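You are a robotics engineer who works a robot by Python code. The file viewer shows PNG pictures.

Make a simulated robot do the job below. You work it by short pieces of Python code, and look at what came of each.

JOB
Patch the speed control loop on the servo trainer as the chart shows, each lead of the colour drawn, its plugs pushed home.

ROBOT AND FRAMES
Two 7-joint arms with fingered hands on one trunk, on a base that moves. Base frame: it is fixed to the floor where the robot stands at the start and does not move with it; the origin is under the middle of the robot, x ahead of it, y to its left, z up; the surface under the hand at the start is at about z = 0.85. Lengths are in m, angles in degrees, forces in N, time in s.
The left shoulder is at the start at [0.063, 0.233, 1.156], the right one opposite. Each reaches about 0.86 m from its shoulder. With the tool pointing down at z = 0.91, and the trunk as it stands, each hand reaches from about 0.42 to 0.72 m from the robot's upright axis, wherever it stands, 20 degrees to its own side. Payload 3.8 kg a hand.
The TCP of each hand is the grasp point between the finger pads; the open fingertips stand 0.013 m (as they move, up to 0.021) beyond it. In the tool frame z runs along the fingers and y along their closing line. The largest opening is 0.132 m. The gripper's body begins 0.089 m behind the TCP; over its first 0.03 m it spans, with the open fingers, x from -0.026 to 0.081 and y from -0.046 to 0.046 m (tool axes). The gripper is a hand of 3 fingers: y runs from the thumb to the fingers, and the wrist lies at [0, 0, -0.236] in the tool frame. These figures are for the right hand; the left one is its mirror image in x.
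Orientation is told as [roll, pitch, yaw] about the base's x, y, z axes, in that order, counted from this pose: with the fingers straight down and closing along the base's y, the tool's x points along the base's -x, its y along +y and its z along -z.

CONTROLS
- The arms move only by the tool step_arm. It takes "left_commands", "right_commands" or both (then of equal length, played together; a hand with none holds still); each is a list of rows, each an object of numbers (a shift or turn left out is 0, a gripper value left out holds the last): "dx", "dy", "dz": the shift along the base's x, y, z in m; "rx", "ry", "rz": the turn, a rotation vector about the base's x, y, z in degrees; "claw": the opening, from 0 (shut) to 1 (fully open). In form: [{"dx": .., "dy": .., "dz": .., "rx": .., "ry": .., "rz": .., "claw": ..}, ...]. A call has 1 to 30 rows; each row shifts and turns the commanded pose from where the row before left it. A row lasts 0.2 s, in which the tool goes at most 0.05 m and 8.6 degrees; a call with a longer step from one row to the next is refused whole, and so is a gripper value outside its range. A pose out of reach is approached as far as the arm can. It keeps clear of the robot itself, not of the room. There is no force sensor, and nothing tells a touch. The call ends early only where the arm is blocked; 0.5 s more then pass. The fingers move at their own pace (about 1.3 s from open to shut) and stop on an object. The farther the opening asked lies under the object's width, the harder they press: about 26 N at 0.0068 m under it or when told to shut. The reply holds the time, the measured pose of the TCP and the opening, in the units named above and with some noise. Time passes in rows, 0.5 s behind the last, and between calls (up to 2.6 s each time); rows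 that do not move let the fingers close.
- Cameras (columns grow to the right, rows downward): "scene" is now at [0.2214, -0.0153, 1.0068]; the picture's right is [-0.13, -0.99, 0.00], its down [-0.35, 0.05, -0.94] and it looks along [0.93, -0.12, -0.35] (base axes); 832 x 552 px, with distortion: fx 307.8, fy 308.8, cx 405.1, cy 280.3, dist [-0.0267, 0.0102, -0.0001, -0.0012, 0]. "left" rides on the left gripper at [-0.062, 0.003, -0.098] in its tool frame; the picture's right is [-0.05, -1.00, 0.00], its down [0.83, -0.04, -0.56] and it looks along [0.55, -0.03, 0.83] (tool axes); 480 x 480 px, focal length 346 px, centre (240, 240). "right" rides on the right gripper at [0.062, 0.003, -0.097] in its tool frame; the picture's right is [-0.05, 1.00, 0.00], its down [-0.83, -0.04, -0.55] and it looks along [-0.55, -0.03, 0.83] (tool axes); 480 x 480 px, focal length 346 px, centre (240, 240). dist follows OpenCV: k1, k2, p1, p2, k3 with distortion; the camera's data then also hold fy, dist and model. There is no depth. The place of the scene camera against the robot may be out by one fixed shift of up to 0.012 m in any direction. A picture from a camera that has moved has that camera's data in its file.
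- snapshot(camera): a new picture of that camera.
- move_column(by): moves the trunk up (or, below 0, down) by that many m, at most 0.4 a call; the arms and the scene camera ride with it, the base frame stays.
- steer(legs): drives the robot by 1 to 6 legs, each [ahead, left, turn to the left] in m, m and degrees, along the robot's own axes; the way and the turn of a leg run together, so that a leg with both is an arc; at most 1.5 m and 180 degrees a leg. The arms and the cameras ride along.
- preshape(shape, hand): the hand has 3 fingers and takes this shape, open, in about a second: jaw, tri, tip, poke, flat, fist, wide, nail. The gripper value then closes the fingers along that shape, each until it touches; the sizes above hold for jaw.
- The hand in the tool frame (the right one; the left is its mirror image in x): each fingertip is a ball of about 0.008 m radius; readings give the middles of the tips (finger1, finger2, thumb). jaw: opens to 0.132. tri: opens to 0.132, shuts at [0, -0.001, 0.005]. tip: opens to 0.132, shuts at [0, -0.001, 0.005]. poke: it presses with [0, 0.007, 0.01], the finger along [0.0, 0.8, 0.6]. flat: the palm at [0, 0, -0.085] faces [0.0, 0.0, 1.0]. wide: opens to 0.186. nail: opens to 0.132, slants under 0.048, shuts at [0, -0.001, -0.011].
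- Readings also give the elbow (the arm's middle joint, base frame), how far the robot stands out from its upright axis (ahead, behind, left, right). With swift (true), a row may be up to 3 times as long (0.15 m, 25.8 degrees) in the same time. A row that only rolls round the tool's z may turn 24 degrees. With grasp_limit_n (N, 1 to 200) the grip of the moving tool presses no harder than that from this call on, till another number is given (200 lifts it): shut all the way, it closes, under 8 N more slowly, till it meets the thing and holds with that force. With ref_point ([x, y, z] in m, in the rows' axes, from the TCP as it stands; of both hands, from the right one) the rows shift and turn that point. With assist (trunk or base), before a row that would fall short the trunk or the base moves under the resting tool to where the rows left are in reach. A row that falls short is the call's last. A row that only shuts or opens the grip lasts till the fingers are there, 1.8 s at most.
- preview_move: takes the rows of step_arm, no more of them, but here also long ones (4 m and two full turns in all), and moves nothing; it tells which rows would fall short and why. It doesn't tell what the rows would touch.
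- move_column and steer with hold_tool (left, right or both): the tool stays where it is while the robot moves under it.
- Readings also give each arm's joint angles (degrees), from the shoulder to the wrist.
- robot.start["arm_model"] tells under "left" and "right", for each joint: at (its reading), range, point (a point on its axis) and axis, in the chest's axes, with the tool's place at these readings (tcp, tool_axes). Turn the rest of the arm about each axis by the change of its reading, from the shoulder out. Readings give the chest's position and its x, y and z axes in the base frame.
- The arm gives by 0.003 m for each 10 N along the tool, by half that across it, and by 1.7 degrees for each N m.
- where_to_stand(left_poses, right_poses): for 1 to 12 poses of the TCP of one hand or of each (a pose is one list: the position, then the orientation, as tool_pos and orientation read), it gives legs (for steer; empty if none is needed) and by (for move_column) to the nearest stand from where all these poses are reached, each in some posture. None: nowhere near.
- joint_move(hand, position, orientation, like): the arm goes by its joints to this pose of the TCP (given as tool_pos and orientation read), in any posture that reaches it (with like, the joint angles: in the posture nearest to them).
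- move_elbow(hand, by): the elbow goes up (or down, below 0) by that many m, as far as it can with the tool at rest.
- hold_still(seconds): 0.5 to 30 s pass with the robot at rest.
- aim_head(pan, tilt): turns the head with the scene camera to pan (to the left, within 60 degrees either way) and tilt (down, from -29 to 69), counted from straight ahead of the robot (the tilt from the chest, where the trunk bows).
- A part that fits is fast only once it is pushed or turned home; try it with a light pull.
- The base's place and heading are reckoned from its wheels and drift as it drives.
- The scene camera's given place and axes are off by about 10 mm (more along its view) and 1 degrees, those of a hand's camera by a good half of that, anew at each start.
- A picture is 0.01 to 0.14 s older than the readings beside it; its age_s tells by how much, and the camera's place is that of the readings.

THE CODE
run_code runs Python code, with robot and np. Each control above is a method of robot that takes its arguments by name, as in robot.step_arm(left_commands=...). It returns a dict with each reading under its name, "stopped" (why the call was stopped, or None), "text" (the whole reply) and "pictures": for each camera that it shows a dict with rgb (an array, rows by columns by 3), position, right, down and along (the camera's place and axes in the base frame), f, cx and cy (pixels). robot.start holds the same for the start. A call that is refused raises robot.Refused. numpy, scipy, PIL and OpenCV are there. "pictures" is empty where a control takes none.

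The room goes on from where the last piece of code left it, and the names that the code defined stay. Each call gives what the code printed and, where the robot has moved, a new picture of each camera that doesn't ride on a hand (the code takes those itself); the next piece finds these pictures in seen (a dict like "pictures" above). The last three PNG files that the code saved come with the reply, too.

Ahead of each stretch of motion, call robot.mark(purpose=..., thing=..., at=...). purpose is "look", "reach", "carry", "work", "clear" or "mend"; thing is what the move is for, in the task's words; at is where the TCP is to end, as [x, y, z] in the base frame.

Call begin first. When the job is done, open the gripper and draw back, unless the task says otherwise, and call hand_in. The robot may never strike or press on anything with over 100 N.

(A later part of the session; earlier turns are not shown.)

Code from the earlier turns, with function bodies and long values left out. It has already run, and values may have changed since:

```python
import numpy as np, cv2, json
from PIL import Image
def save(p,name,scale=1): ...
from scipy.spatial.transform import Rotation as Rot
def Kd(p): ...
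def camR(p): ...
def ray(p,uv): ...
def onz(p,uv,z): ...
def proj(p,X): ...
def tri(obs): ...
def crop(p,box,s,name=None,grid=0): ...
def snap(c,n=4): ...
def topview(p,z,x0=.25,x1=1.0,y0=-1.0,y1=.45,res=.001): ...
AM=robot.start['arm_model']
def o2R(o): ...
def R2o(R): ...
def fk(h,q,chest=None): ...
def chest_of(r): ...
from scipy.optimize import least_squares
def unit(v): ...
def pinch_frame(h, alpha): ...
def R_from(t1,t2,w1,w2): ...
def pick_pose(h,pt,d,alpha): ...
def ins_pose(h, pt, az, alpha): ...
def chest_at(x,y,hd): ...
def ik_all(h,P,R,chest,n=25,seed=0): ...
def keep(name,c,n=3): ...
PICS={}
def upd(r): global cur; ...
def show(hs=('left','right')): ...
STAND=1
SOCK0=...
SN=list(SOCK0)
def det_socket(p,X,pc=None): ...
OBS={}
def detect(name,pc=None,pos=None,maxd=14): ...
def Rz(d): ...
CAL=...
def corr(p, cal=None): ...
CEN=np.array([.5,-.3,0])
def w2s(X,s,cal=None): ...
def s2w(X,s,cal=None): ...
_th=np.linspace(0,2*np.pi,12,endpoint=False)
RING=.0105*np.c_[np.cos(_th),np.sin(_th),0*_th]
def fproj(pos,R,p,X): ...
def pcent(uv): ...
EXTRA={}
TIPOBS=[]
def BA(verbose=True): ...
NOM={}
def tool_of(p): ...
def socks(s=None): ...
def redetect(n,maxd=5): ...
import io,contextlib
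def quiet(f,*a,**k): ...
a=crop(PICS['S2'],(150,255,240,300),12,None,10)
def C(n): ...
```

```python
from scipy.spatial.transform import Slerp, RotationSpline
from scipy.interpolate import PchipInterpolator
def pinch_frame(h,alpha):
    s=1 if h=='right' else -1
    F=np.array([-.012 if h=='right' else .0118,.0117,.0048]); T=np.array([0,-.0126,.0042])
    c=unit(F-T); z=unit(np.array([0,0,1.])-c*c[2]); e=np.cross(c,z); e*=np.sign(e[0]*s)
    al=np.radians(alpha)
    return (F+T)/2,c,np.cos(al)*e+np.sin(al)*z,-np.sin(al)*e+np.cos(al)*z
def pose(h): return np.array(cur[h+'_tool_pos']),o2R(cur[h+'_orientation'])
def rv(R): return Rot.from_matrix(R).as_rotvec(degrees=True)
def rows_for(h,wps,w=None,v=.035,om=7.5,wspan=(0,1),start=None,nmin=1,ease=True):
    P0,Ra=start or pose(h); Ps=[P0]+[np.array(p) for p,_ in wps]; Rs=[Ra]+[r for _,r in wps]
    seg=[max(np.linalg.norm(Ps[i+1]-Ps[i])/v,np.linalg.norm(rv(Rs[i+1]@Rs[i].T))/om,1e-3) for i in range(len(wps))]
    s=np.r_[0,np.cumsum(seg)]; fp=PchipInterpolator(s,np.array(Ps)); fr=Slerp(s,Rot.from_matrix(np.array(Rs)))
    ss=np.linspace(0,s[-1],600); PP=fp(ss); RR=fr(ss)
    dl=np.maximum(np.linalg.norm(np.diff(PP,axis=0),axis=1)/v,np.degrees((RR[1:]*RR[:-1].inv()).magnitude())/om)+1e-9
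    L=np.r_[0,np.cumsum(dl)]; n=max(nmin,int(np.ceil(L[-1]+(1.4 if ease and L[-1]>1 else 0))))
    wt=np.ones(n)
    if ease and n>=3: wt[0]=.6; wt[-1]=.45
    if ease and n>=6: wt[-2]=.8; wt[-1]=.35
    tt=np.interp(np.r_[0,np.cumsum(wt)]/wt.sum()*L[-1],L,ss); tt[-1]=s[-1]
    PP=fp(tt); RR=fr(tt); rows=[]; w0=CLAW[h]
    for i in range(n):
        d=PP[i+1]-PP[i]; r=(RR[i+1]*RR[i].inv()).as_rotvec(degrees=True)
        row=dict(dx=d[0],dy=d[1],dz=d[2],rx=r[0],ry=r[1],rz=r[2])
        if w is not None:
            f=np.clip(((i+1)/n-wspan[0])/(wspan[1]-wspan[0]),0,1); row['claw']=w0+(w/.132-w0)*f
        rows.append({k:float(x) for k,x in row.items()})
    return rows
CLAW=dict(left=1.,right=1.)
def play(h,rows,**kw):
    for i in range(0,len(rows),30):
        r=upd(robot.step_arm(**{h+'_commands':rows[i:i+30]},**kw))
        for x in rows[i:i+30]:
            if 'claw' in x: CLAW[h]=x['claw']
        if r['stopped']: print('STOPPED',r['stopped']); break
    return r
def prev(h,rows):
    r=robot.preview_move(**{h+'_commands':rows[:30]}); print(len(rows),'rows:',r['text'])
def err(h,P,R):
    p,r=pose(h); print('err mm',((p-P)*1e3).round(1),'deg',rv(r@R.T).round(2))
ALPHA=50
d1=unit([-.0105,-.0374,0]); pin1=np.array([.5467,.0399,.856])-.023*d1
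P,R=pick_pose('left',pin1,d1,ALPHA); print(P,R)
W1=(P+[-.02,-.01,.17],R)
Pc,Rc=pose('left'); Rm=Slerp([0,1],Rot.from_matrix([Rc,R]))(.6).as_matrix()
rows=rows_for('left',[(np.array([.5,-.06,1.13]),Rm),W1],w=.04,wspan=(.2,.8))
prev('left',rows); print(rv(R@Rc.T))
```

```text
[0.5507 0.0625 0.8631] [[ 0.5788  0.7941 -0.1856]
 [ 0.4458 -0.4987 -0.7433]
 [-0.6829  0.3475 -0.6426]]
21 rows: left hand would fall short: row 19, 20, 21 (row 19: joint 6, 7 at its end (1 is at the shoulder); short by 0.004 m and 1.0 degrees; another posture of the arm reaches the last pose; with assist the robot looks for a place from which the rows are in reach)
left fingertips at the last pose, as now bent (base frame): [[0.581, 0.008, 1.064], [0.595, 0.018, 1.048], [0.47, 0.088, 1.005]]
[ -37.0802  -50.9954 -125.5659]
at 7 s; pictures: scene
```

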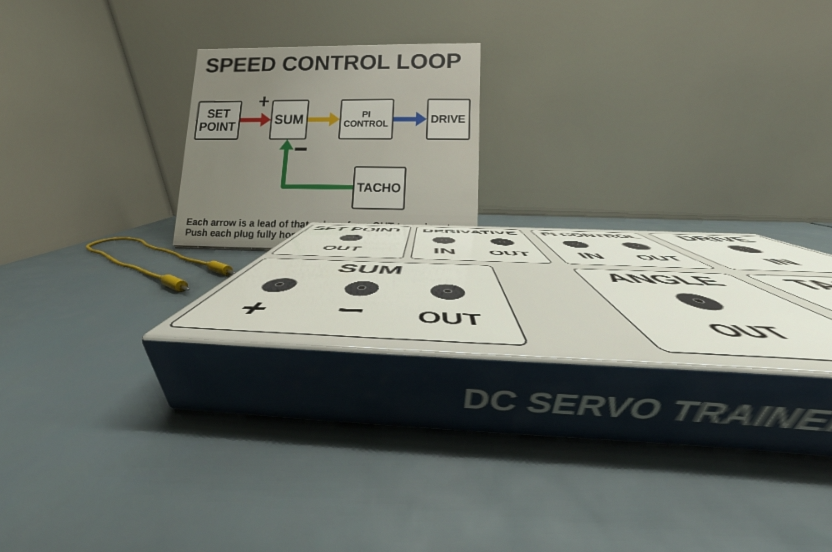

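```python
def swivels(h,P,R,qseed,chest=None,step=10,n=14):
    chest=chest or chest_of(cur); rg=np.array(AM[h]['range']); out=[]
    def solve(q0,extra=None):
        def f(q):
            p,r,pts=fk(h,q,chest); return np.r_[(p-P)*10,Rot.from_matrix(r@R.T).as_rotvec(),(q-q0)*1e-5]
        return least_squares(f,q0,max_nfev=30,x_scale=50).x
    def null(q):
        p,r,_=fk(h,q,chest); J=[]
        for i in range(7):
            q2=q.copy();q2[i]+=.01; p2,r2,_=fk(h,q2,chest); J.append(np.r_[(p2-p)*10,Rot.from_matrix(r2@r.T).as_rotvec()])
        return np.linalg.svd(np.array(J).T)[2][-1]
    q0=solve(np.array(qseed,float)); res=[q0]
    for sg in (1,-1):
        q=q0.copy(); d=null(q)*sg
        for i in range(n):
            nn=null(q); d=nn*np.sign(nn@d); q=solve(q+d*step)
            res.append(q) if sg>0 else res.insert(0,q)
            if np.min(np.minimum(q-rg[:,0],rg[:,1]-q))<-5: break
    for q in res: print('%4d'%np.min(np.minimum(q-rg[:,0],rg[:,1]-q)),q.round(),fk(h,q,chest)[2][3].round(3),'%.4f'%np.linalg.norm(fk(h,q,chest)[0]-P))
swivels('left',*W1,[85,62,-80,52,-34,88,134],step=15,n=6)
print(); swivels('left',P,R,[85,62,-80,52,-34,88,134],step=15,n=6)
for f,mid in [(.8,[.5,-.06,1.12]),(.4,[.52,-.04,1.1]),(.6,[.55,-.1,1.1])]:
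    Rm=Slerp([0,1],Rot.from_matrix([Rc,R]))(f).as_matrix()
    for dz in (.17,.12):
        prev('left',rows_for('left',[(np.array(mid),Rm),(P+[0,-.01,dz],R)]))
```

```text
3 [ 134.   69. -143.   71.    3.   85.  124.] [0.297 0.201 1.292] 0.0000
  14 [ 130.   73. -133.   72.   -4.   85.  129.] [0.29  0.216 1.276] 0.0000
  25 [ 124.   76. -122.   72.  -10.   86.  134.] [0.285 0.228 1.259] 0.0000
  28 [ 118.   77. -110.   72.  -16.   87.  138.] [0.281 0.238 1.242] 0.0000
  27 [111.  78. -99.  72. -21.  88. 142.] [0.279 0.245 1.225] 0.0000
  25 [104.  79. -87.  72. -26.  89. 146.] [0.277 0.251 1.207] 0.0000
  22 [ 97.  78. -76.  72. -31.  91. 150.] [0.277 0.255 1.189] 0.0000
  18 [ 90.  77. -64.  72. -36.  94. 153.] [0.277 0.257 1.169] 0.0000
  15 [ 84.  74. -53.  72. -41.  97. 157.] [0.279 0.257 1.148] 0.0000
  11 [ 78.  71. -42.  71. -47. 100. 160.] [0.283 0.254 1.126] 0.0000
   7 [ 74.  67. -31.  71. -53. 104. 164.] [0.288 0.248 1.103] 0.0000
   4 [ 71.  62. -20.  71. -60. 109. 167.] [0.295 0.238 1.079] 0.0000
   0 [ 69.  57. -10.  71. -67. 115. 170.] [0.304 0.224 1.057] 0.0000

   2 [ 111.   57. -144.   57.   13.   81.  108.] [0.358 0.175 1.187] 0.0000
  12 [ 107.   60. -134.   57.    5.   80.  112.] [0.348 0.19  1.178] 0.0000
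  23 [ 103.   62. -124.   57.   -3.   80.  117.] [0.339 0.202 1.167] 0.0000
  34 [  99.   64. -113.   57.  -11.   80.  121.] [0.331 0.213 1.154] 0.0000
  33 [  94.   65. -102.   58.  -19.   81.  125.] [0.323 0.221 1.139] 0.0000
  31 [ 88.  66. -91.  58. -26.  83. 129.] [0.316 0.227 1.124] 0.0000
  29 [ 83.  65. -79.  58. -34.  85. 133.] [0.31  0.23  1.107] 0.0000
  27 [ 78.  64. -68.  57. -41.  88. 136.] [0.305 0.232 1.089] 0.0000
  24 [ 73.  62. -57.  57. -48.  91. 139.] [0.301 0.231 1.071] 0.0000
  20 [ 69.  60. -46.  57. -56.  94. 142.] [0.298 0.227 1.052] 0.0000
  16 [ 65.  56. -35.  57. -64.  99. 144.] [0.297 0.221 1.032] 0.0000
  11 [ 63.  52. -25.  57. -72. 103. 146.] [0.297 0.211 1.014] 0.0000
   6 [ 61.  48. -15.  57. -81. 108. 147.] [0.299 0.198 0.996] 0.0000
21 rows: left hand would fall short: row 19, 20, 21 (row 19: joint 6, 7 at its end (1 is at the shoulder); short by 0.01 m and 2.0 degrees; another posture of the arm reaches the last pose; with assist the robot looks for a place from which the rows are in reach)
left fingertips at the last pose, as now bent (base frame): [[0.602, 0.008, 1.064], [0.616, 0.019, 1.048], [0.49, 0.088, 1.005]]
22 rows: left hand would fall short: row 20, 21, 22 (row 20: joint 6, 7 at its end (1 is at the shoulder); short by 0.03 m and 4.0 degrees; another posture of the arm reaches the last pose; with assist the robot looks for a place from which the rows are in reach)
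left fingertips at the last pose, as now bent (base frame): [[0.602, 0.008, 1.015], [0.615, 0.018, 0.998], [0.49, 0.088, 0.955]]
21 rows: left hand would fall short: row 19, 20 (row 19: joint 6, 7 at its end (1 is at the shoulder); short by 0.006 m and 7.0 degrees; another posture of the arm reaches the last pose; with assist the robot looks for a place from which the rows are in reach)
left fingertips at the last pose, as now bent (base frame): [[0.601, 0.007, 1.064], [0.615, 0.018, 1.048], [0.49, 0.088, 1.005]]
21 rows: left hand would fall short: row 18, 19, 20, 21 (row 18: joint 6, 7 at its end (1 is at the shoulder); short by 0.003 m and 2.0 degrees; another posture of the arm reaches the last pose; with assist the robot looks for a place from which the rows are in reach)
left fingertips at the last pose, as now bent (base frame): [[0.601, 0.008, 1.015], [0.615, 0.018, 0.998], [0.49, 0.088, 0.956]]
21 rows: left hand would fall short: row 19, 20, 21 (row 19: joint 6, 7 at its end (1 is at the shoulder); short by 0.01 m and 3.0 degrees; another posture of the arm reaches the last pose; with assist the robot looks for a place from which the rows are in reach)
left fingertips at the last pose, as now bent (base frame): [[0.601, 0.007, 1.065], [0.615, 0.018, 1.048], [0.49, 0.088, 1.005]]
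21 rows: left hand would fall short: row 19, 20, 21 (row 19: joint 6, 7 at its end (1 is at the shoulder); short by 0.018 m and 5.0 degrees; another posture of the arm reaches the last pose; with assist the robot looks for a place from which the rows are in reach)
left fingertips at the last pose, as now bent (base frame): [[0.601, 0.007, 1.014], [0.615, 0.018, 0.998], [0.49, 0.088, 0.955]]
at 7 s; pictures: scene
```

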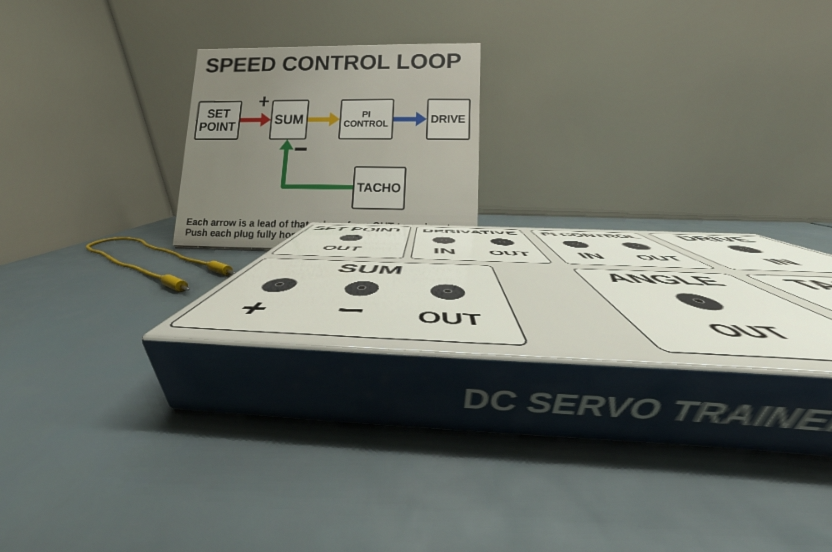

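```python
def ik(h,P,R,q0,chest=None):
    chest=chest or chest_of(cur); q0=np.array(q0,float)
    def f(q):
        p,r,pts=fk(h,q,chest); return np.r_[(p-P)*10,Rot.from_matrix(r@R.T).as_rotvec(),(q-q0)*1e-4]
    return least_squares(f,q0,max_nfev=40,x_scale=50).x
def jpath(h,q1,q0=None,n=8):
    q0=np.array(cur[h+'_joint angles'] if q0 is None else q0)
    for t in np.linspace(0,1,n+1):
        p,r,pts=fk(h,q0+(q1-q0)*t,chest_of(cur)); print('%.2f'%t,'tcp',p.round(3),'wrist',pts[5].round(3),'elbow',pts[3].round(3))
Wp=P+[-.005,-.01,.15]
q1=ik('left',Wp,R,[112,76,-103,70,-19,86,139]); print(q1); jpath('left',q1)
```

```text
[ 110.8385   74.5763 -103.2553   67.3998  -18.5916   87.4636  138.3763]
0.00 tcp [ 0.425 -0.249  1.171] wrist [ 0.425 -0.249  1.407] elbow [0.388 0.023 1.287]
0.12 tcp [ 0.443 -0.221  1.149] wrist [ 0.476 -0.214  1.383] elbow [0.387 0.052 1.279]
0.25 tcp [ 0.46  -0.192  1.129] wrist [ 0.522 -0.17   1.356] elbow [0.383 0.081 1.27 ]
0.38 tcp [ 0.476 -0.161  1.11 ] wrist [ 0.561 -0.117  1.326] elbow [0.376 0.109 1.261]
0.50 tcp [ 0.492 -0.127  1.091] wrist [ 0.59  -0.056  1.294] elbow [0.365 0.137 1.252]
0.62 tcp [ 0.508 -0.091  1.072] wrist [0.609 0.011 1.261] elbow [0.352 0.164 1.243]
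0.75 tcp [ 0.524 -0.049  1.053] wrist [0.615 0.082 1.227] elbow [0.336 0.189 1.235]
0.88 tcp [ 0.537 -0.002  1.033] wrist [0.609 0.155 1.195] elbow [0.317 0.212 1.227]
1.00 tcp [0.546 0.053 1.013] wrist [0.59  0.228 1.165] elbow [0.296 0.234 1.22 ]
at 7 s; pictures: none, as the robot has not moved
```

```python
def L(x): return [float(v) for v in x]
robot.mark(purpose="reach",thing="yellow lead's first plug",at=L(P))
r=upd(robot.joint_move(hand='left',position=L(Wp),orientation=L(R2o(R)),like=L(q1)))
show(['left']); err('left',Wp,R)
save(keep('L2','left'),'a.png',2); save(keep('S3','scene'),'b.png',1.5)
redetect('L2',12); redetect('S3')
```

```text
t 10.1 stopped None base [0.0555, -0.2514, 5.2] chest [0.0716, -0.2487, 1.1372] head [4.9, 25.0]
left [0.5454, 0.0528, 1.0126] [28.5, -43.3, -142.3] w 0.1319 q [108.1, 74.9, -99.0, 67.6, -20.5, 87.7, 139.8] elb [0.2908, 0.2372, 1.2118] 
   tips [[-0.0131, 0.0746, 0.0051], [0.0116, 0.0735, 0.0046], [-0.0003, -0.0751, 0.0041]]
err mm [-0.3  0.3 -0.5] deg [-0.2   0.14  0.16]
L2 sump [298.87  32.49] d 8.9 a 0.95
L2 setp [174.31 116.43] d 6.0 a 0.96
L2 deri [124.07  55.55] d 5.8 a 0.93
L2 dero [98.48 24.5 ] d 5.7 a 0.95
S3 sump [279.07 285.44] d 0.3 a 0.99
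S3 summ [361.41 288.8 ] d 0.3 a 0.98
S3 sumo [447.38 292.27] d 0.2 a 0.98
S3 angle [698.89 302.14] d 0.7 a 0.98
S3 setp [350.65 237.86] d 0.1 a 0.97
S3 deri [443.42 240.29] d 0.0 a 0.95
S3 dero [501.8  242.08] d 0.1 a 0.94
S3 pii [575.15 244.4 ] d 0.0 a 0.97
S3 pio [635.73 246.25] d 0.1 a 0.92
S3 drive [744.57 249.51] d 0.6 a 0.95
at 10 s; pictures: scene, a.png, b.png
```

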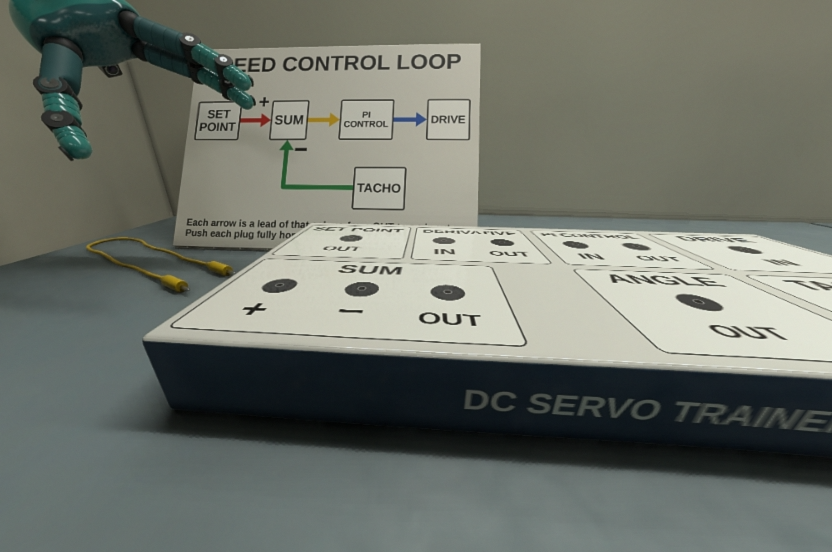

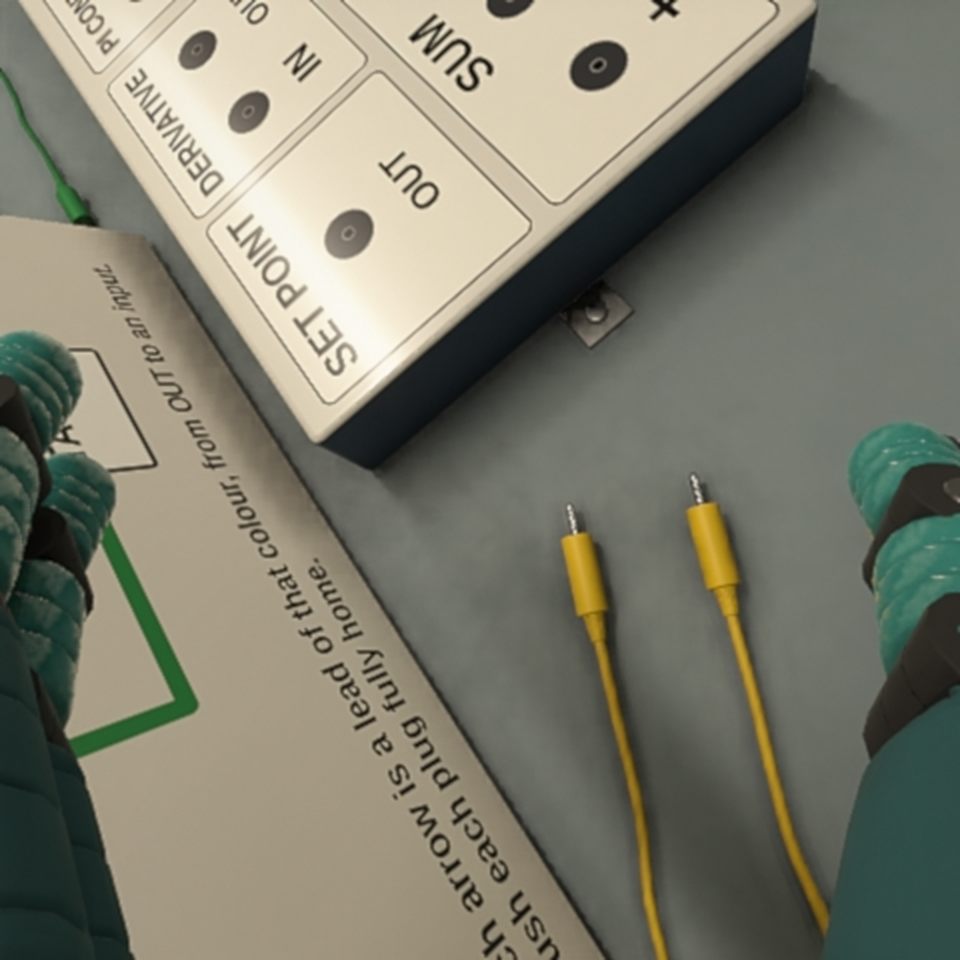

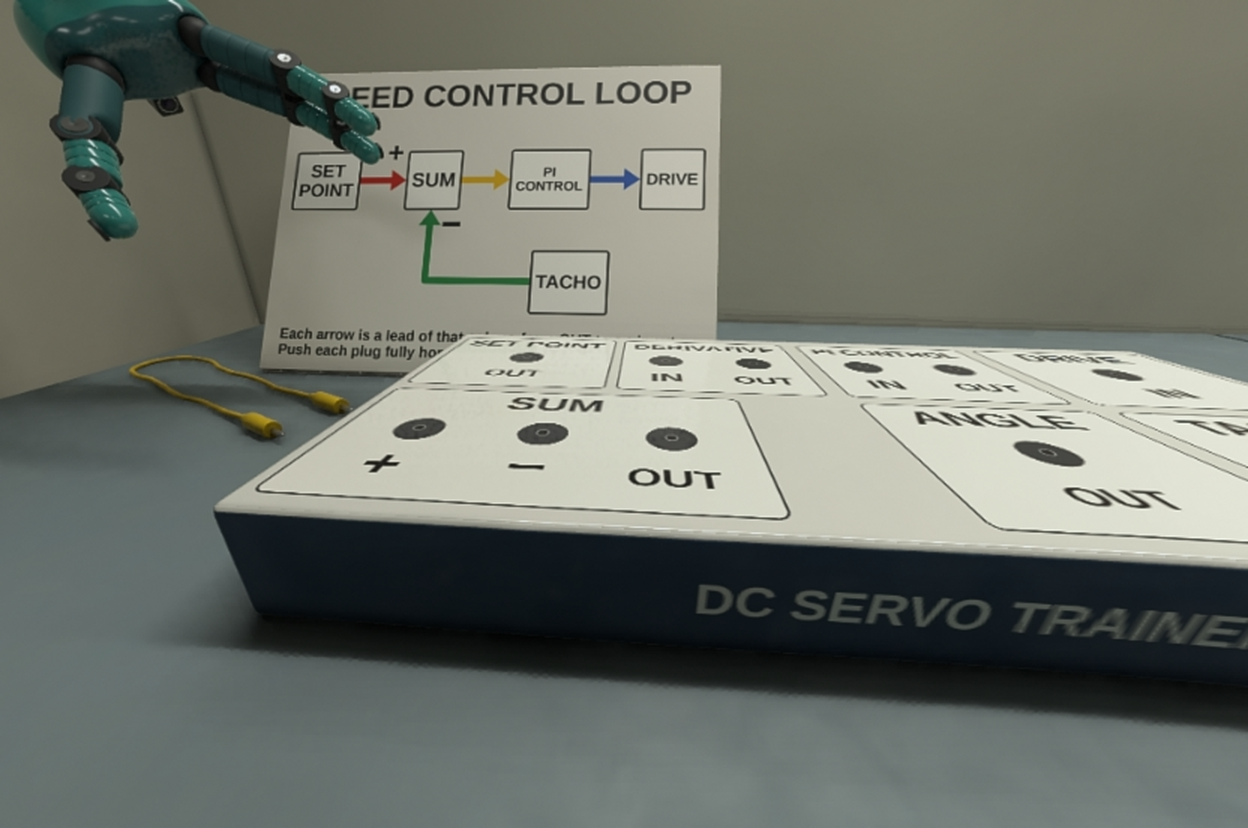

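```python
BA()
Pl,Rl=pose('left'); c=C('S3')
for nm,t in dict(cam=[-.062,.003,-.098],mir=[.062,.003,-.098],f1=cur['left_fingertips'][0],f2=cur['left_fingertips'][1],th=cur['left_fingertips'][2],palm=[0,0,-.085]).items(): print(nm,proj(c,Pl+Rl@np.array(t)))
crop(PICS['S3'],(0,0,280,180),5,'a.png',20)
crop(PICS['L2'],(265,225,385,335),9,'b.png',10)
```

```text
scene [ -2.8065   8.7463   0.5208  10.6088 -13.2768  -9.1716   6.922   -2.0276  -4.1812] +- [1.1 4.8 2.1 1.  4.2 1.7 2.5 2.  4.8]
left [ 0.4865 -0.333   0.2922  2.37    3.0926 11.7568] +- [1.8 1.7 3.  3.5 3.8 4.3]
right [-0.9788  0.4994 -3.901  -2.6523  3.983   1.5035] +- [3.5 2.9 3.1 5.7 5.3 4.3]
stands {0: array([0., 0., 0.]), 1: array([ 1.7, -1.8, -0. ])} z 0.8983002184760847 [0.0013 0.0015 0.0029]
{'S0': 0.14, 'S1': 0.16, 'R0': 0.07, 'S2': 0.06, 'L1': 0.1, 'L2': 0.09, 'S3': 0.09}
cam [[ 50.2736 -57.927 ]]
mir [[131.8144  94.6483]]
f1 [[243.387   77.6494]]
f2 [[245.1252  99.2291]]
th [[ 75.975  144.6553]]
palm [[106.6482  45.4421]]
at 10 s; pictures: a.png, b.png
```

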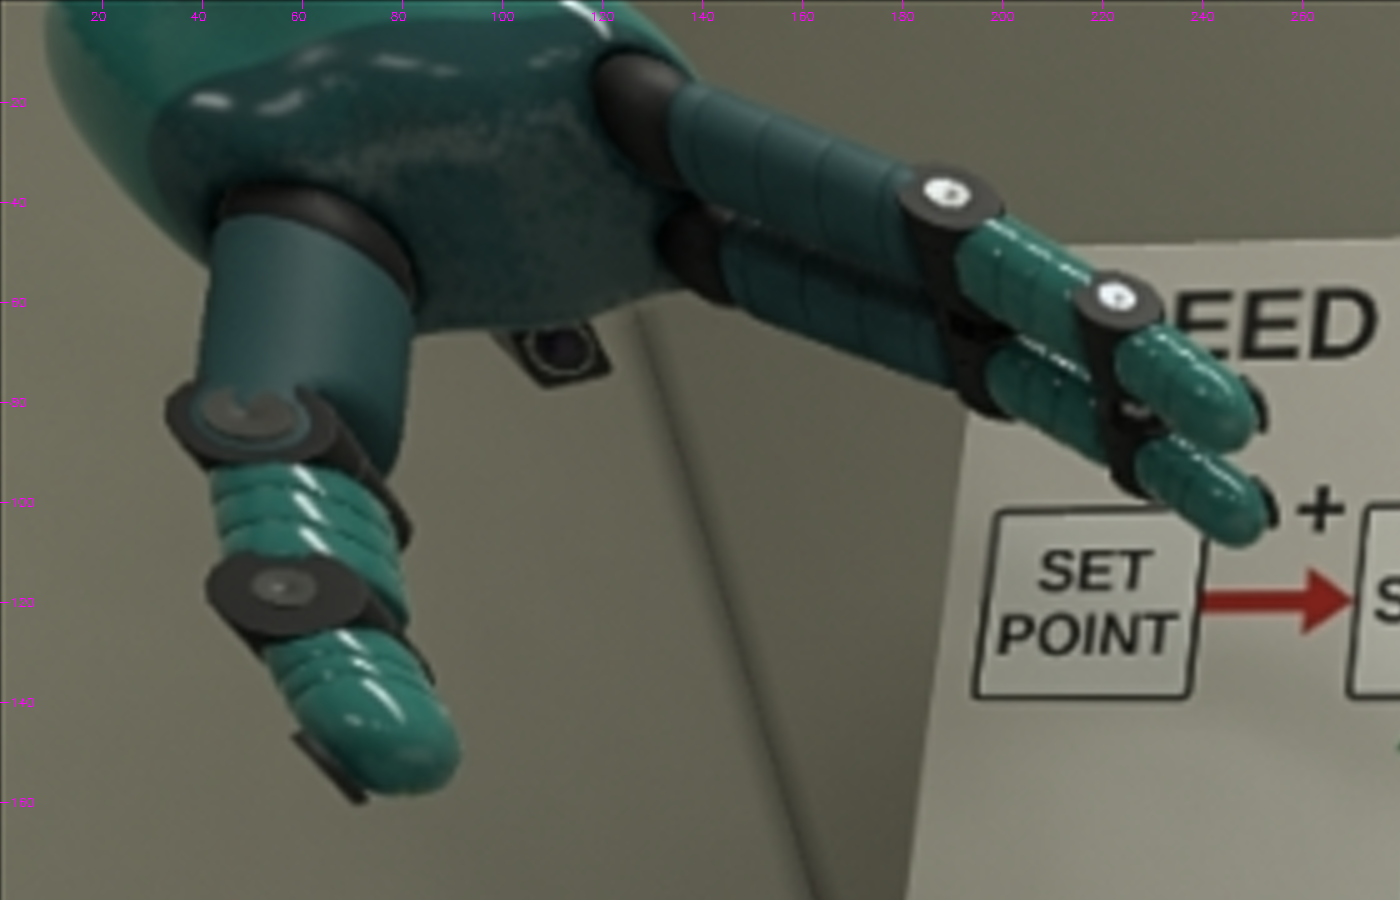

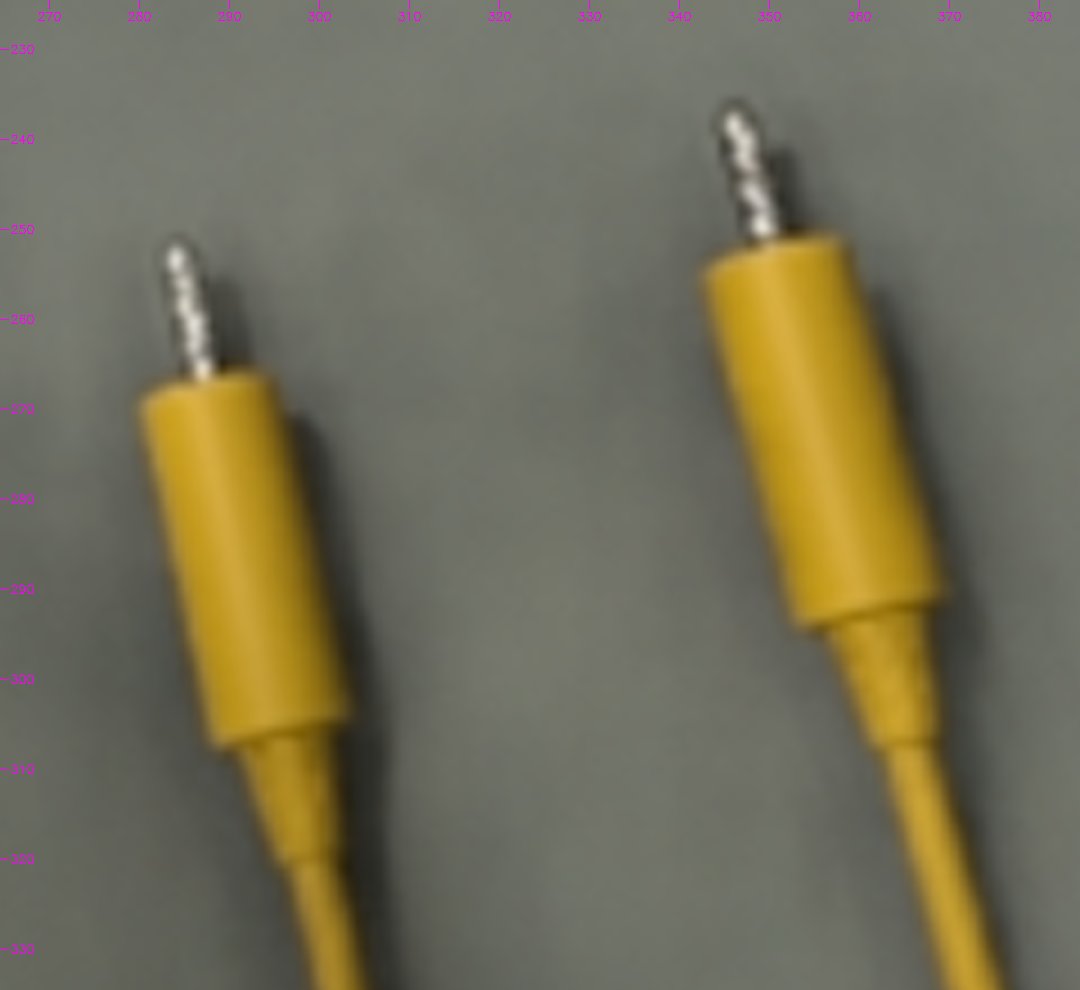

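```python
o=c['position']; v=ray(c,(111,70)); ot=Rl.T@(o-Pl); vt=Rl.T@v; print('dark part on tool y=0:',ot-vt*ot[1]/vt[1])
from scipy.ndimage import map_coordinates, gaussian_filter1d
def tipfit(n,h,i,arc=None,cam=None):
    p=PICS[n]; c=cam or corr(p); rd=p['rd']; Pt,Rt=np.array(rd[h+'_tool_pos']),o2R(rd[h+'_orientation'])
    X=Pt+Rt@np.array(rd[h+'_fingertips'][i]); uv=proj(c,X)[0]; dist=np.linalg.norm(X-c['position'])
    fw=proj(c,X+Rt[:,2]*.003)[0]-uv; a0=np.arctan2(fw[1],fw[0]); rp=.008/dist*c['f']*1.1
    im=p['rgb'].astype(float); T=(im[...,1]-im[...,0])/(im[...,1]+im[...,0]+20)
    for it in range(3):
        E=[]
        for a in a0+np.radians(np.linspace(*(arc or(-85,85)),35)):
            rr=np.linspace(.5,1.6,60)*rp; xs,ys=uv[0]+rr*np.cos(a),uv[1]+rr*np.sin(a)
            if xs.min()<0 or ys.min()<0 or xs.max()>im.shape[1]-1 or ys.max()>im.shape[0]-1: continue
            g=map_coordinates(T,[ys,xs],order=1); gi,go=np.median(g[:8]),np.median(g[-8:])
            if gi-go<.1: continue
            col=np.array([map_coordinates(im[...,k],[ys,xs],order=1) for k in range(3)]).T
            j=np.argmax(g<(gi+go)/2); w=max(3,int(2.5/(rr[1]-rr[0]))); ci,co=col[max(0,j-w)],col[min(59,j+w)]
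            if col[j:].sum(1).min()<.6*co.sum() or co.sum()<120: continue
            t=(col-ci)@(co-ci)/((co-ci)@(co-ci)+1e-6); seg=slice(max(0,j-w),min(59,j+w)+1)
            re=rr[seg][-1]-np.clip(t[seg],0,1).mean()*(rr[seg][-1]-rr[seg][0])
            E.append(uv+re*np.array([np.cos(a),np.sin(a)]))
        if len(E)<8: return None
        V=np.array([ray(c,e) for e in E])
        f=lambda x:np.r_[(np.arccos(np.clip(V@ray(c,x[:2]),-1,1))*dist-x[2]*1e-3)*1e3,(x[2]-8.1)*1.5]
        s=least_squares(f,np.r_[uv,8.],loss='cauchy',f_scale=.2); uv=s.x[:2]
    return uv,s.x[2],np.array(E),proj(c,X)[0]
def tipshow(items,name,s=8,m=40):
    ims=[]
    for n,h,i in items:
        o=tipfit(n,h,i)
        if o is None: print(n,i,'none'); continue
        uv,r,E,pr_=o; print(n,h,i,uv.round(2),'r %.2f'%r,'pred',pr_.round(2),len(E))
        mm=m if PICS[n]['cam']!='scene' else 20; ss=320//(2*mm)
        x0,y0=int(uv[0])-mm,int(uv[1])-mm; im=crop(PICS[n],(x0,y0,x0+2*mm,y0+2*mm),ss)
        for e in list(E)+[uv]: cv2.circle(im,(int((e[0]-x0+.5)*ss),int((e[1]-y0+.5)*ss)),2,(255,0,255),-1)
        ims.append(im)
    while len(ims)%3: ims.append(ims[0]*0)
    Image.fromarray(np.vstack([np.hstack(ims[i:i+3]) for i in range(0,len(ims),3)])).save(name)
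tipshow([('S3','left',i) for i in range(3)]+[('S1','right',i) for i in range(3)]+[('L2','left',i) for i in range(3)]+[('R1','right',i) for i in range(3)],'a.png')
```

```text
dark part on tool y=0: [ 0.0442  0.     -0.1136]
S3 left 0 [241.13  79.7 ] r 8.17 pred [243.4   77.66] 9
S3 1 none
S3 2 none
S1 right 0 [542.69  18.56] r 8.10 pred [546.25  16.16] 13
S1 1 none
S1 right 2 [581.95  55.14] r 8.13 pred [583.93  55.49] 15
L2 left 0 [  7.94 191.34] r 8.07 pred [  1.65 181.51] 18
L2 left 1 [ 30.02 248.94] r 8.10 pred [ 27.36 246.77] 15
L2 left 2 [449.83 234.53] r 8.10 pred [451.68 233.52] 35
R1 0 none
R1 1 none
R1 2 none
at 10 s; pictures: a.png
```

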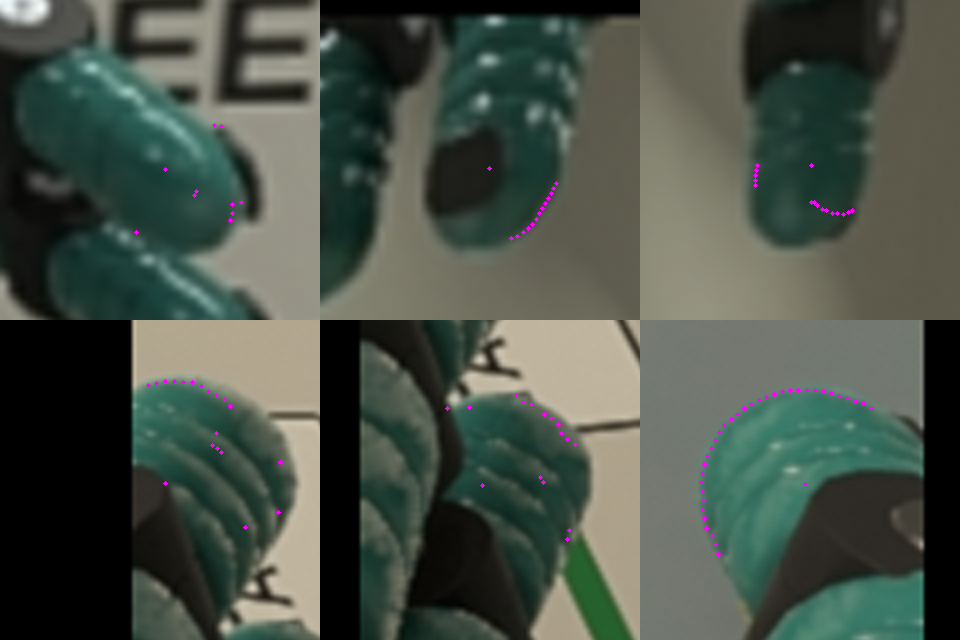

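```python
DIM=dict(L=.030,r=.0058,Lp=.014,rp=.002)
def chroma(c,col):
    R,G,B=c[...,0],c[...,1],c[...,2]; S=R+G+B+25
    if col=='yellow': return (np.minimum(R,G*1.2)-B)/S/.3
    if col=='red': return (R-np.maximum(G,B))/S/.35
    if col=='blue': return (B-np.maximum(R,G*.95))/S/.2
    if col=='green': return (G-np.maximum(R,B))/S/.18
def perp(a):
    u=unit(np.cross(a,[.3,.5,.81] if abs(a@unit([.3,.5,.81]))<.9 else [1,0,0])); return u,np.cross(a,u)
def sil(cam,F,a,L=None,r=None,ns=14,ne=9):
    # silhouette points of the plug's body: 3D points, tangents, kind
    L=L or DIM['L']; r=r or DIM['r']; o=cam['position']-F; op=o-a*(o@a); d=np.linalg.norm(op); u=op/d; w=np.cross(a,u); ph=np.arccos(r/d)
    P=[];T=[];Kd_=[]
    for sg in(1,-1):
        for s in np.linspace(.08,.92,ns): P.append(F-a*L*s+r*(np.cos(ph)*u+sg*np.sin(ph)*w)); T.append(a); Kd_.append(0)
    for base,face,kd in((F,o@a>0,1),(F-a*L,o@a<-L,2)):
        angs=np.linspace(ph+.3,2*np.pi-ph-.3,ne) if face else np.linspace(-ph+.3,ph-.3,ne)
        for t in angs: P.append(base+r*(np.cos(t)*u+np.sin(t)*w)); T.append(-np.sin(t)*u+np.cos(t)*w); Kd_.append(kd)
    return np.array(P),np.array(T),np.array(Kd_)
def pj(cam,X): return fproj(cam['position'],np.array([cam['right'],cam['down'],cam['along']]).T,cam,np.atleast_2d(X))
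def segd(p,a,b):
    t=np.clip((p-a)@(b-a)/((b-a)@(b-a)),0,1); return np.linalg.norm(p-a-t*(b-a))
def occl(cam,X,caps):
    o=cam['position']; out=np.zeros(len(X),bool)
    for A,B,r in caps:
        for t in np.linspace(0,1,12):
            c=A+(B-A)*t; V=X-o; Ln=np.linalg.norm(V,axis=1); V=V/Ln[:,None]; s=V@(c-o); dd=np.linalg.norm(c-o-V*s[:,None],axis=1)
            out|=(dd<r)&(s<Ln+.003)
    return out
def fcaps(rd,h):
    Pt,Rt=np.array(rd[h+'_tool_pos']),o2R(rd[h+'_orientation']); caps=[]
    for i,t in enumerate(rd[h+'_fingertips']):
        t=np.array(t); b=t+np.array([0,.004*(1 if i<2 else -1),-.04]); caps.append((Pt+Rt@t,Pt+Rt@b,.0094))
    return caps
def edges(cam,F,a,col,rng,caps=(),L=None,r=None):
    P,T,K=sil(cam,F,a,L,r); uv=pj(cam,P); tt=pj(cam,P+T*1e-4)-uv; n=np.c_[tt[:,1],-tt[:,0]]; n/=np.linalg.norm(n,axis=1)[:,None]+1e-12
    ctr=pj(cam,F-a*DIM['L']/2)[0]; n*=np.sign(((uv-ctr)*n).sum(1))[:,None]
    ppm=cam['f']/((F-cam['position'])@cam['along']); im=cam['rgb'].astype(float); oc=occl(cam,P,caps); out={}
    f0,f1,b0,b1=pj(cam,np.array([F,F+a*DIM['Lp'],F-a*DIM['L'],F-a*(DIM['L']+.012)]))
    for i in range(len(P)):
        if oc[i]: continue
        if K[i]==1 and segd(uv[i]+n[i]*1.5,f0,f1)<.0026*ppm: continue
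        if K[i]==2 and segd(uv[i]+n[i]*1.5,b0,b1)<.0046*ppm: continue
        s=np.arange(-rng-2.5,rng+2.51,.25); xs,ys=(uv[i]+s[:,None]*n[i]).T
        if xs.min()<0 or ys.min()<0 or xs.max()>im.shape[1]-1 or ys.max()>im.shape[0]-1: continue
        cl=np.array([map_coordinates(im[...,k],[ys,xs],order=1) for k in range(3)]).T; g=chroma(cl,col)
        dg=np.array([g[j-8]-g[j+8] if 8<=j<len(s)-8 else -9 for j in range(len(s))])+ -np.gradient(gaussian_filter1d(g,2))*6
        j=int(np.argmax(dg))
        for it in range(2):
            if j<7 or j>len(s)-8: break
            ci,co=cl[j-7],cl[j+7]; t=np.clip((cl[j-7:j+8]-ci)@(co-ci)/((co-ci)@(co-ci)+1e-6),0,1); se=s[j+7]-t.mean()*3.5; j=int(round((se-s[0])/.25))
        else:
            if chroma(ci,col)>.45 and chroma(co,col)<chroma(ci,col)-.3 and np.linalg.norm(co-ci)>22: out[i]=(uv[i]+se*n[i],n[i])
    return out
def fitplug(cams,F,a,col,rngs=(6,3,2),prior=None,dims=False,caps=None,pts=(),verbose=True):
    F=np.array(F,float); a=unit(a); dL=np.array([DIM['L'],DIM['r']]); caps=caps or [()]*len(cams)
    for rng in rngs:
        E=[edges(c,F,a,col,rng,cp,*dL) for c,cp in zip(cams,caps)]; u,w=perp(a); F0,a0=F.copy(),a.copy()
        def un(x): return F0+x[:3]*1e-3,unit(a0+(x[3]*u+x[4]*w)*.02),(dL+x[5:7]*1e-3 if dims else dL)
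        def f(x):
            F_,a_,d_=un(x); out=[x*.02]
            for c,e in zip(cams,E):
                if not e: continue
                uv=pj(c,sil(c,F_,a_,*d_)[0]); out.append(np.array([(uv[i]-p)@n for i,(p,n) in e.items()])/.5)
            for c,s_,uv,sg in pts: out.append((pj(c,F_+a_*s_)[0]-uv)/sg)
            if prior: out.append(prior(F_,a_))
            return np.concatenate(out)
        s=least_squares(f,np.zeros(7 if dims else 5),loss='soft_l1',f_scale=1); F,a,dL=un(s.x)
    if verbose:
        sd=np.sqrt(np.diag(np.linalg.inv(s.jac.T@s.jac))); print('F',F,'a',a,'dims',dL,'n',[len(e) for e in E],'rms %.2f'%(np.sqrt(np.mean(s.fun**2))*.5),'sd mm',sd[:3].round(2),'deg',(sd[3:5]*1.15).round(1))
    return F,a,E
def overlay(cam,F,a,E=None,size=600,half=.035,marks=(),ctr=None,draw=True):
    ctr=F-a*.008 if ctr is None else ctr
    uv=pj(cam,ctr)[0]; m=int(half*cam['f']/((ctr-cam['position'])@cam['along'])); s=max(1,int(np.ceil(size/(2*m)))); m=int(np.ceil(size/s/2))
    x0,y0=int(uv[0])-m,int(uv[1])-m; im=crop(cam,(x0,y0,x0+2*m,y0+2*m),s,None,10 if s>=5 else 20)
    T=lambda q:(int(round((q[0]-x0+.5)*s-.5)),int(round((q[1]-y0+.5)*s-.5)))
    if draw:
        for q in pj(cam,sil(cam,F,a)[0]): cv2.circle(im,T(q),1,(0,255,255),-1)
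        w=unit(np.cross(a,cam['position']-F)); rp=DIM['rp']; Lp=DIM['Lp']
        pp=[F+a*t+sg*rp*w for t in np.linspace(.002,Lp-rp,5) for sg in(1,-1)]; dn=unit(np.cross(w,cam['position']-F)); dn*=np.sign(dn@a)
        pp+=[F+a*(Lp-rp)+rp*(np.cos(t)*w+np.sin(t)*dn) for t in np.linspace(.5,np.pi-.5,4)]
        for q in pj(cam,np.array(pp)): cv2.circle(im,T(q),1,(0,255,255),-1)
        if E:
            for p,n in E.values(): cv2.circle(im,T(p),1,(255,0,255),-1)
    for X in marks: cv2.drawMarker(im,T(pj(cam,X)[0]),(255,60,60),cv2.MARKER_CROSS,9,1)
    return im[:size,:size]
def out(ims,name,per=3):
    ims=list(ims)
    while len(ims)%per and len(ims)>per: ims.append(ims[0]*0)
    Image.fromarray(np.vstack([np.hstack(ims[i:i+per]) for i in range(0,len(ims),per)])).save(name)
cams=[C('L2'),C('S0'),C('S3')]; ims=[]
for uvF,uvB in [((287.3,267.5),(295.5,306)),((350.5,252.3),(361,292.8))]:
    F=onz(cams[0],uvF,.855); a=F-onz(cams[0],uvB,.855); print(F,np.linalg.norm(a))
    F,a,E=fitplug(cams,F,a,'yellow',dims=True); ims+=[overlay(c,F,a,e,500) for c,e in zip(cams,E)]
out(ims,'a.png')
```

```text
[0.5484 0.035  0.855 ] 0.029773437634681
F [0.5486 0.0355 0.854 ] a [-0.3371 -0.9405 -0.0423] dims [0.0291 0.0057] n [38, 38, 38] rms 0.37 sd mm [0.17 0.17 0.26] deg [0.6 0.8]
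[0.5031 0.0513 0.855 ] 0.030174815792826465
F [0.5036 0.0519 0.8542] a [-0.3426 -0.939  -0.0288] dims [0.029  0.0056] n [38, 38, 38] rms 0.33 sd mm [0.14 0.15 0.22] deg [0.5 0.7]
at 10 s; pictures: a.png
```

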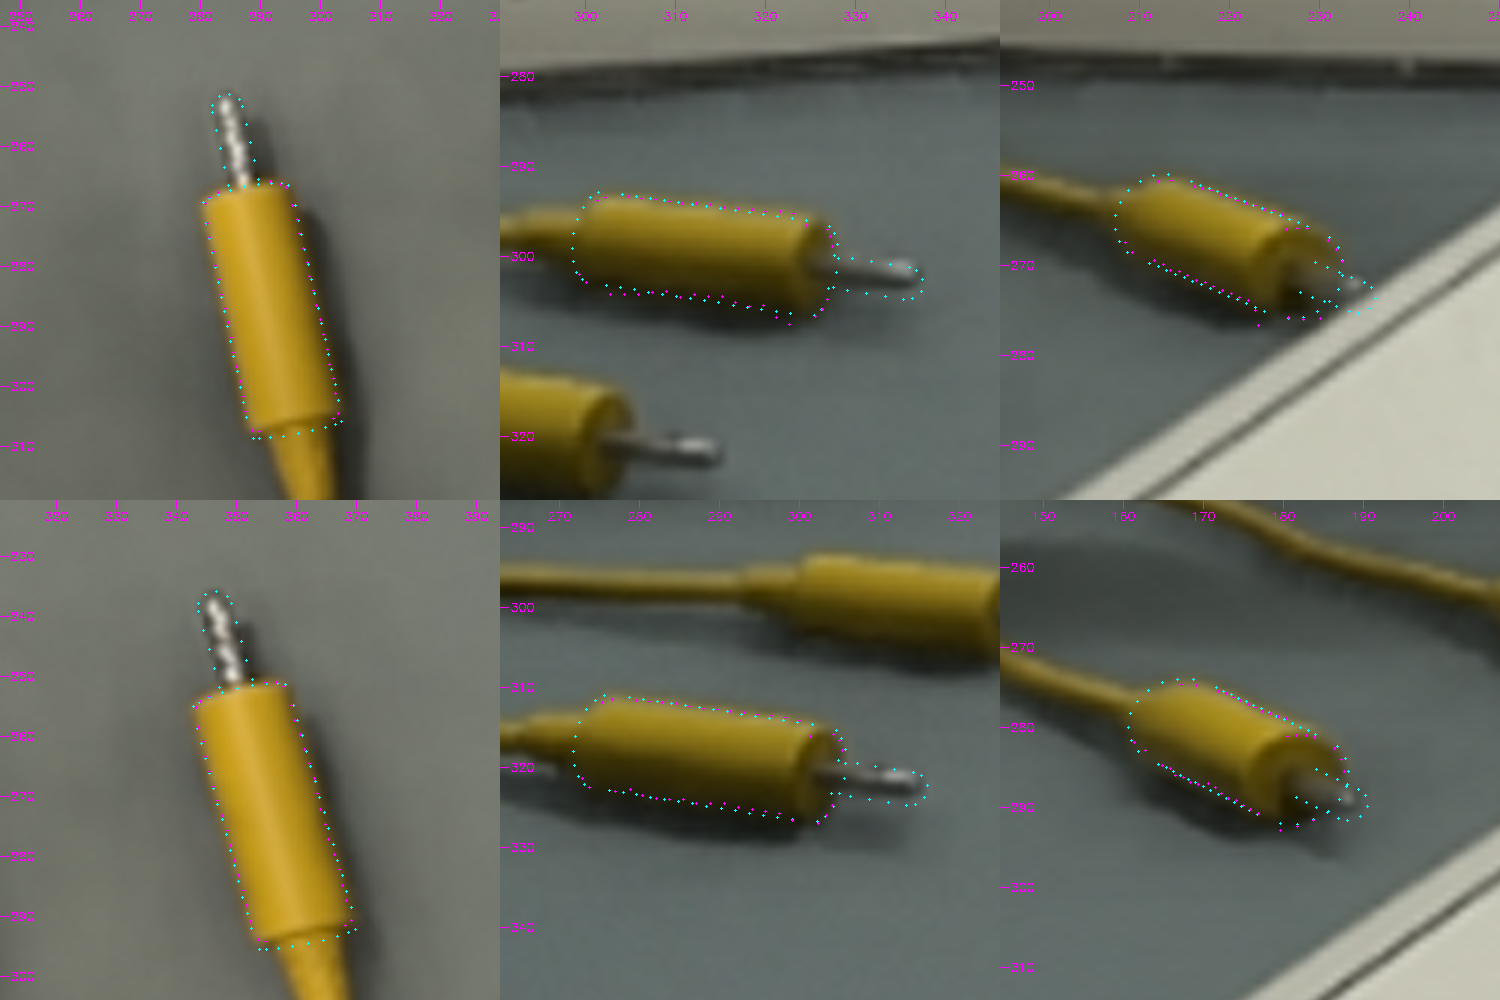

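```python
DIM.update(L=.0296,r=.0058,Lp=.0138)
def go(h,wps,w=None,check=True,kw={},**k):
    rows=rows_for(h,wps,w=w,**k)
    if check:
        t=robot.preview_move(**{h+'_commands':rows[:30]})['text']
        if 'fall short' in t and 'no row' not in t.lower(): print('NOT RUN:',t); return None
    r=play(h,rows,**kw); show([h]); err(h,*wps[-1]); return r
F1=np.array([.5486,.0355,.8545]); a1=unit([-.338,-.941,0]); SP=.0235
P,R=pick_pose('left',F1-SP*a1+[0,0,.0022],a1,ALPHA)
rows=rows_for('left',[(P+[0,0,.018],R)],w=.018,v=.025,wspan=(0,.8)); prev('left',rows)
r=go('left',[(P+[0,0,.018],R)],w=.018,v=.025,wspan=(0,.8))
save(keep('L3','left'),'a.png',2); keep('S4','scene'); crop(PICS['S4'],(0,80,300,320),4,'b.png',20)
```

```text
7 rows: every row is in reach
left fingertips at the last pose, as now bent (base frame): [[0.602, 0.009, 0.913], [0.617, 0.018, 0.896], [0.497, 0.097, 0.853]]
t 12.0 stopped None base [0.0555, -0.2514, 5.2] chest [0.0714, -0.2488, 1.1373] head [4.9, 25.0]
left [0.5549, 0.0589, 0.8837] [28.4, -43.0, -146.5] w 0.0531 q [95.2, 63.1, -100.3, 53.9, -21.0, 87.0, 124.8] elb [0.3323, 0.2078, 1.1432] 
   tips [[-0.0126, 0.0226, 0.0051], [0.0124, 0.0233, 0.0051], [0.0004, -0.0455, 0.0041]]
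err mm [0.5 0.6 1.9] deg [ 0.04 -0.06 -0.03]
at 13 s; pictures: scene, a.png, b.png
```

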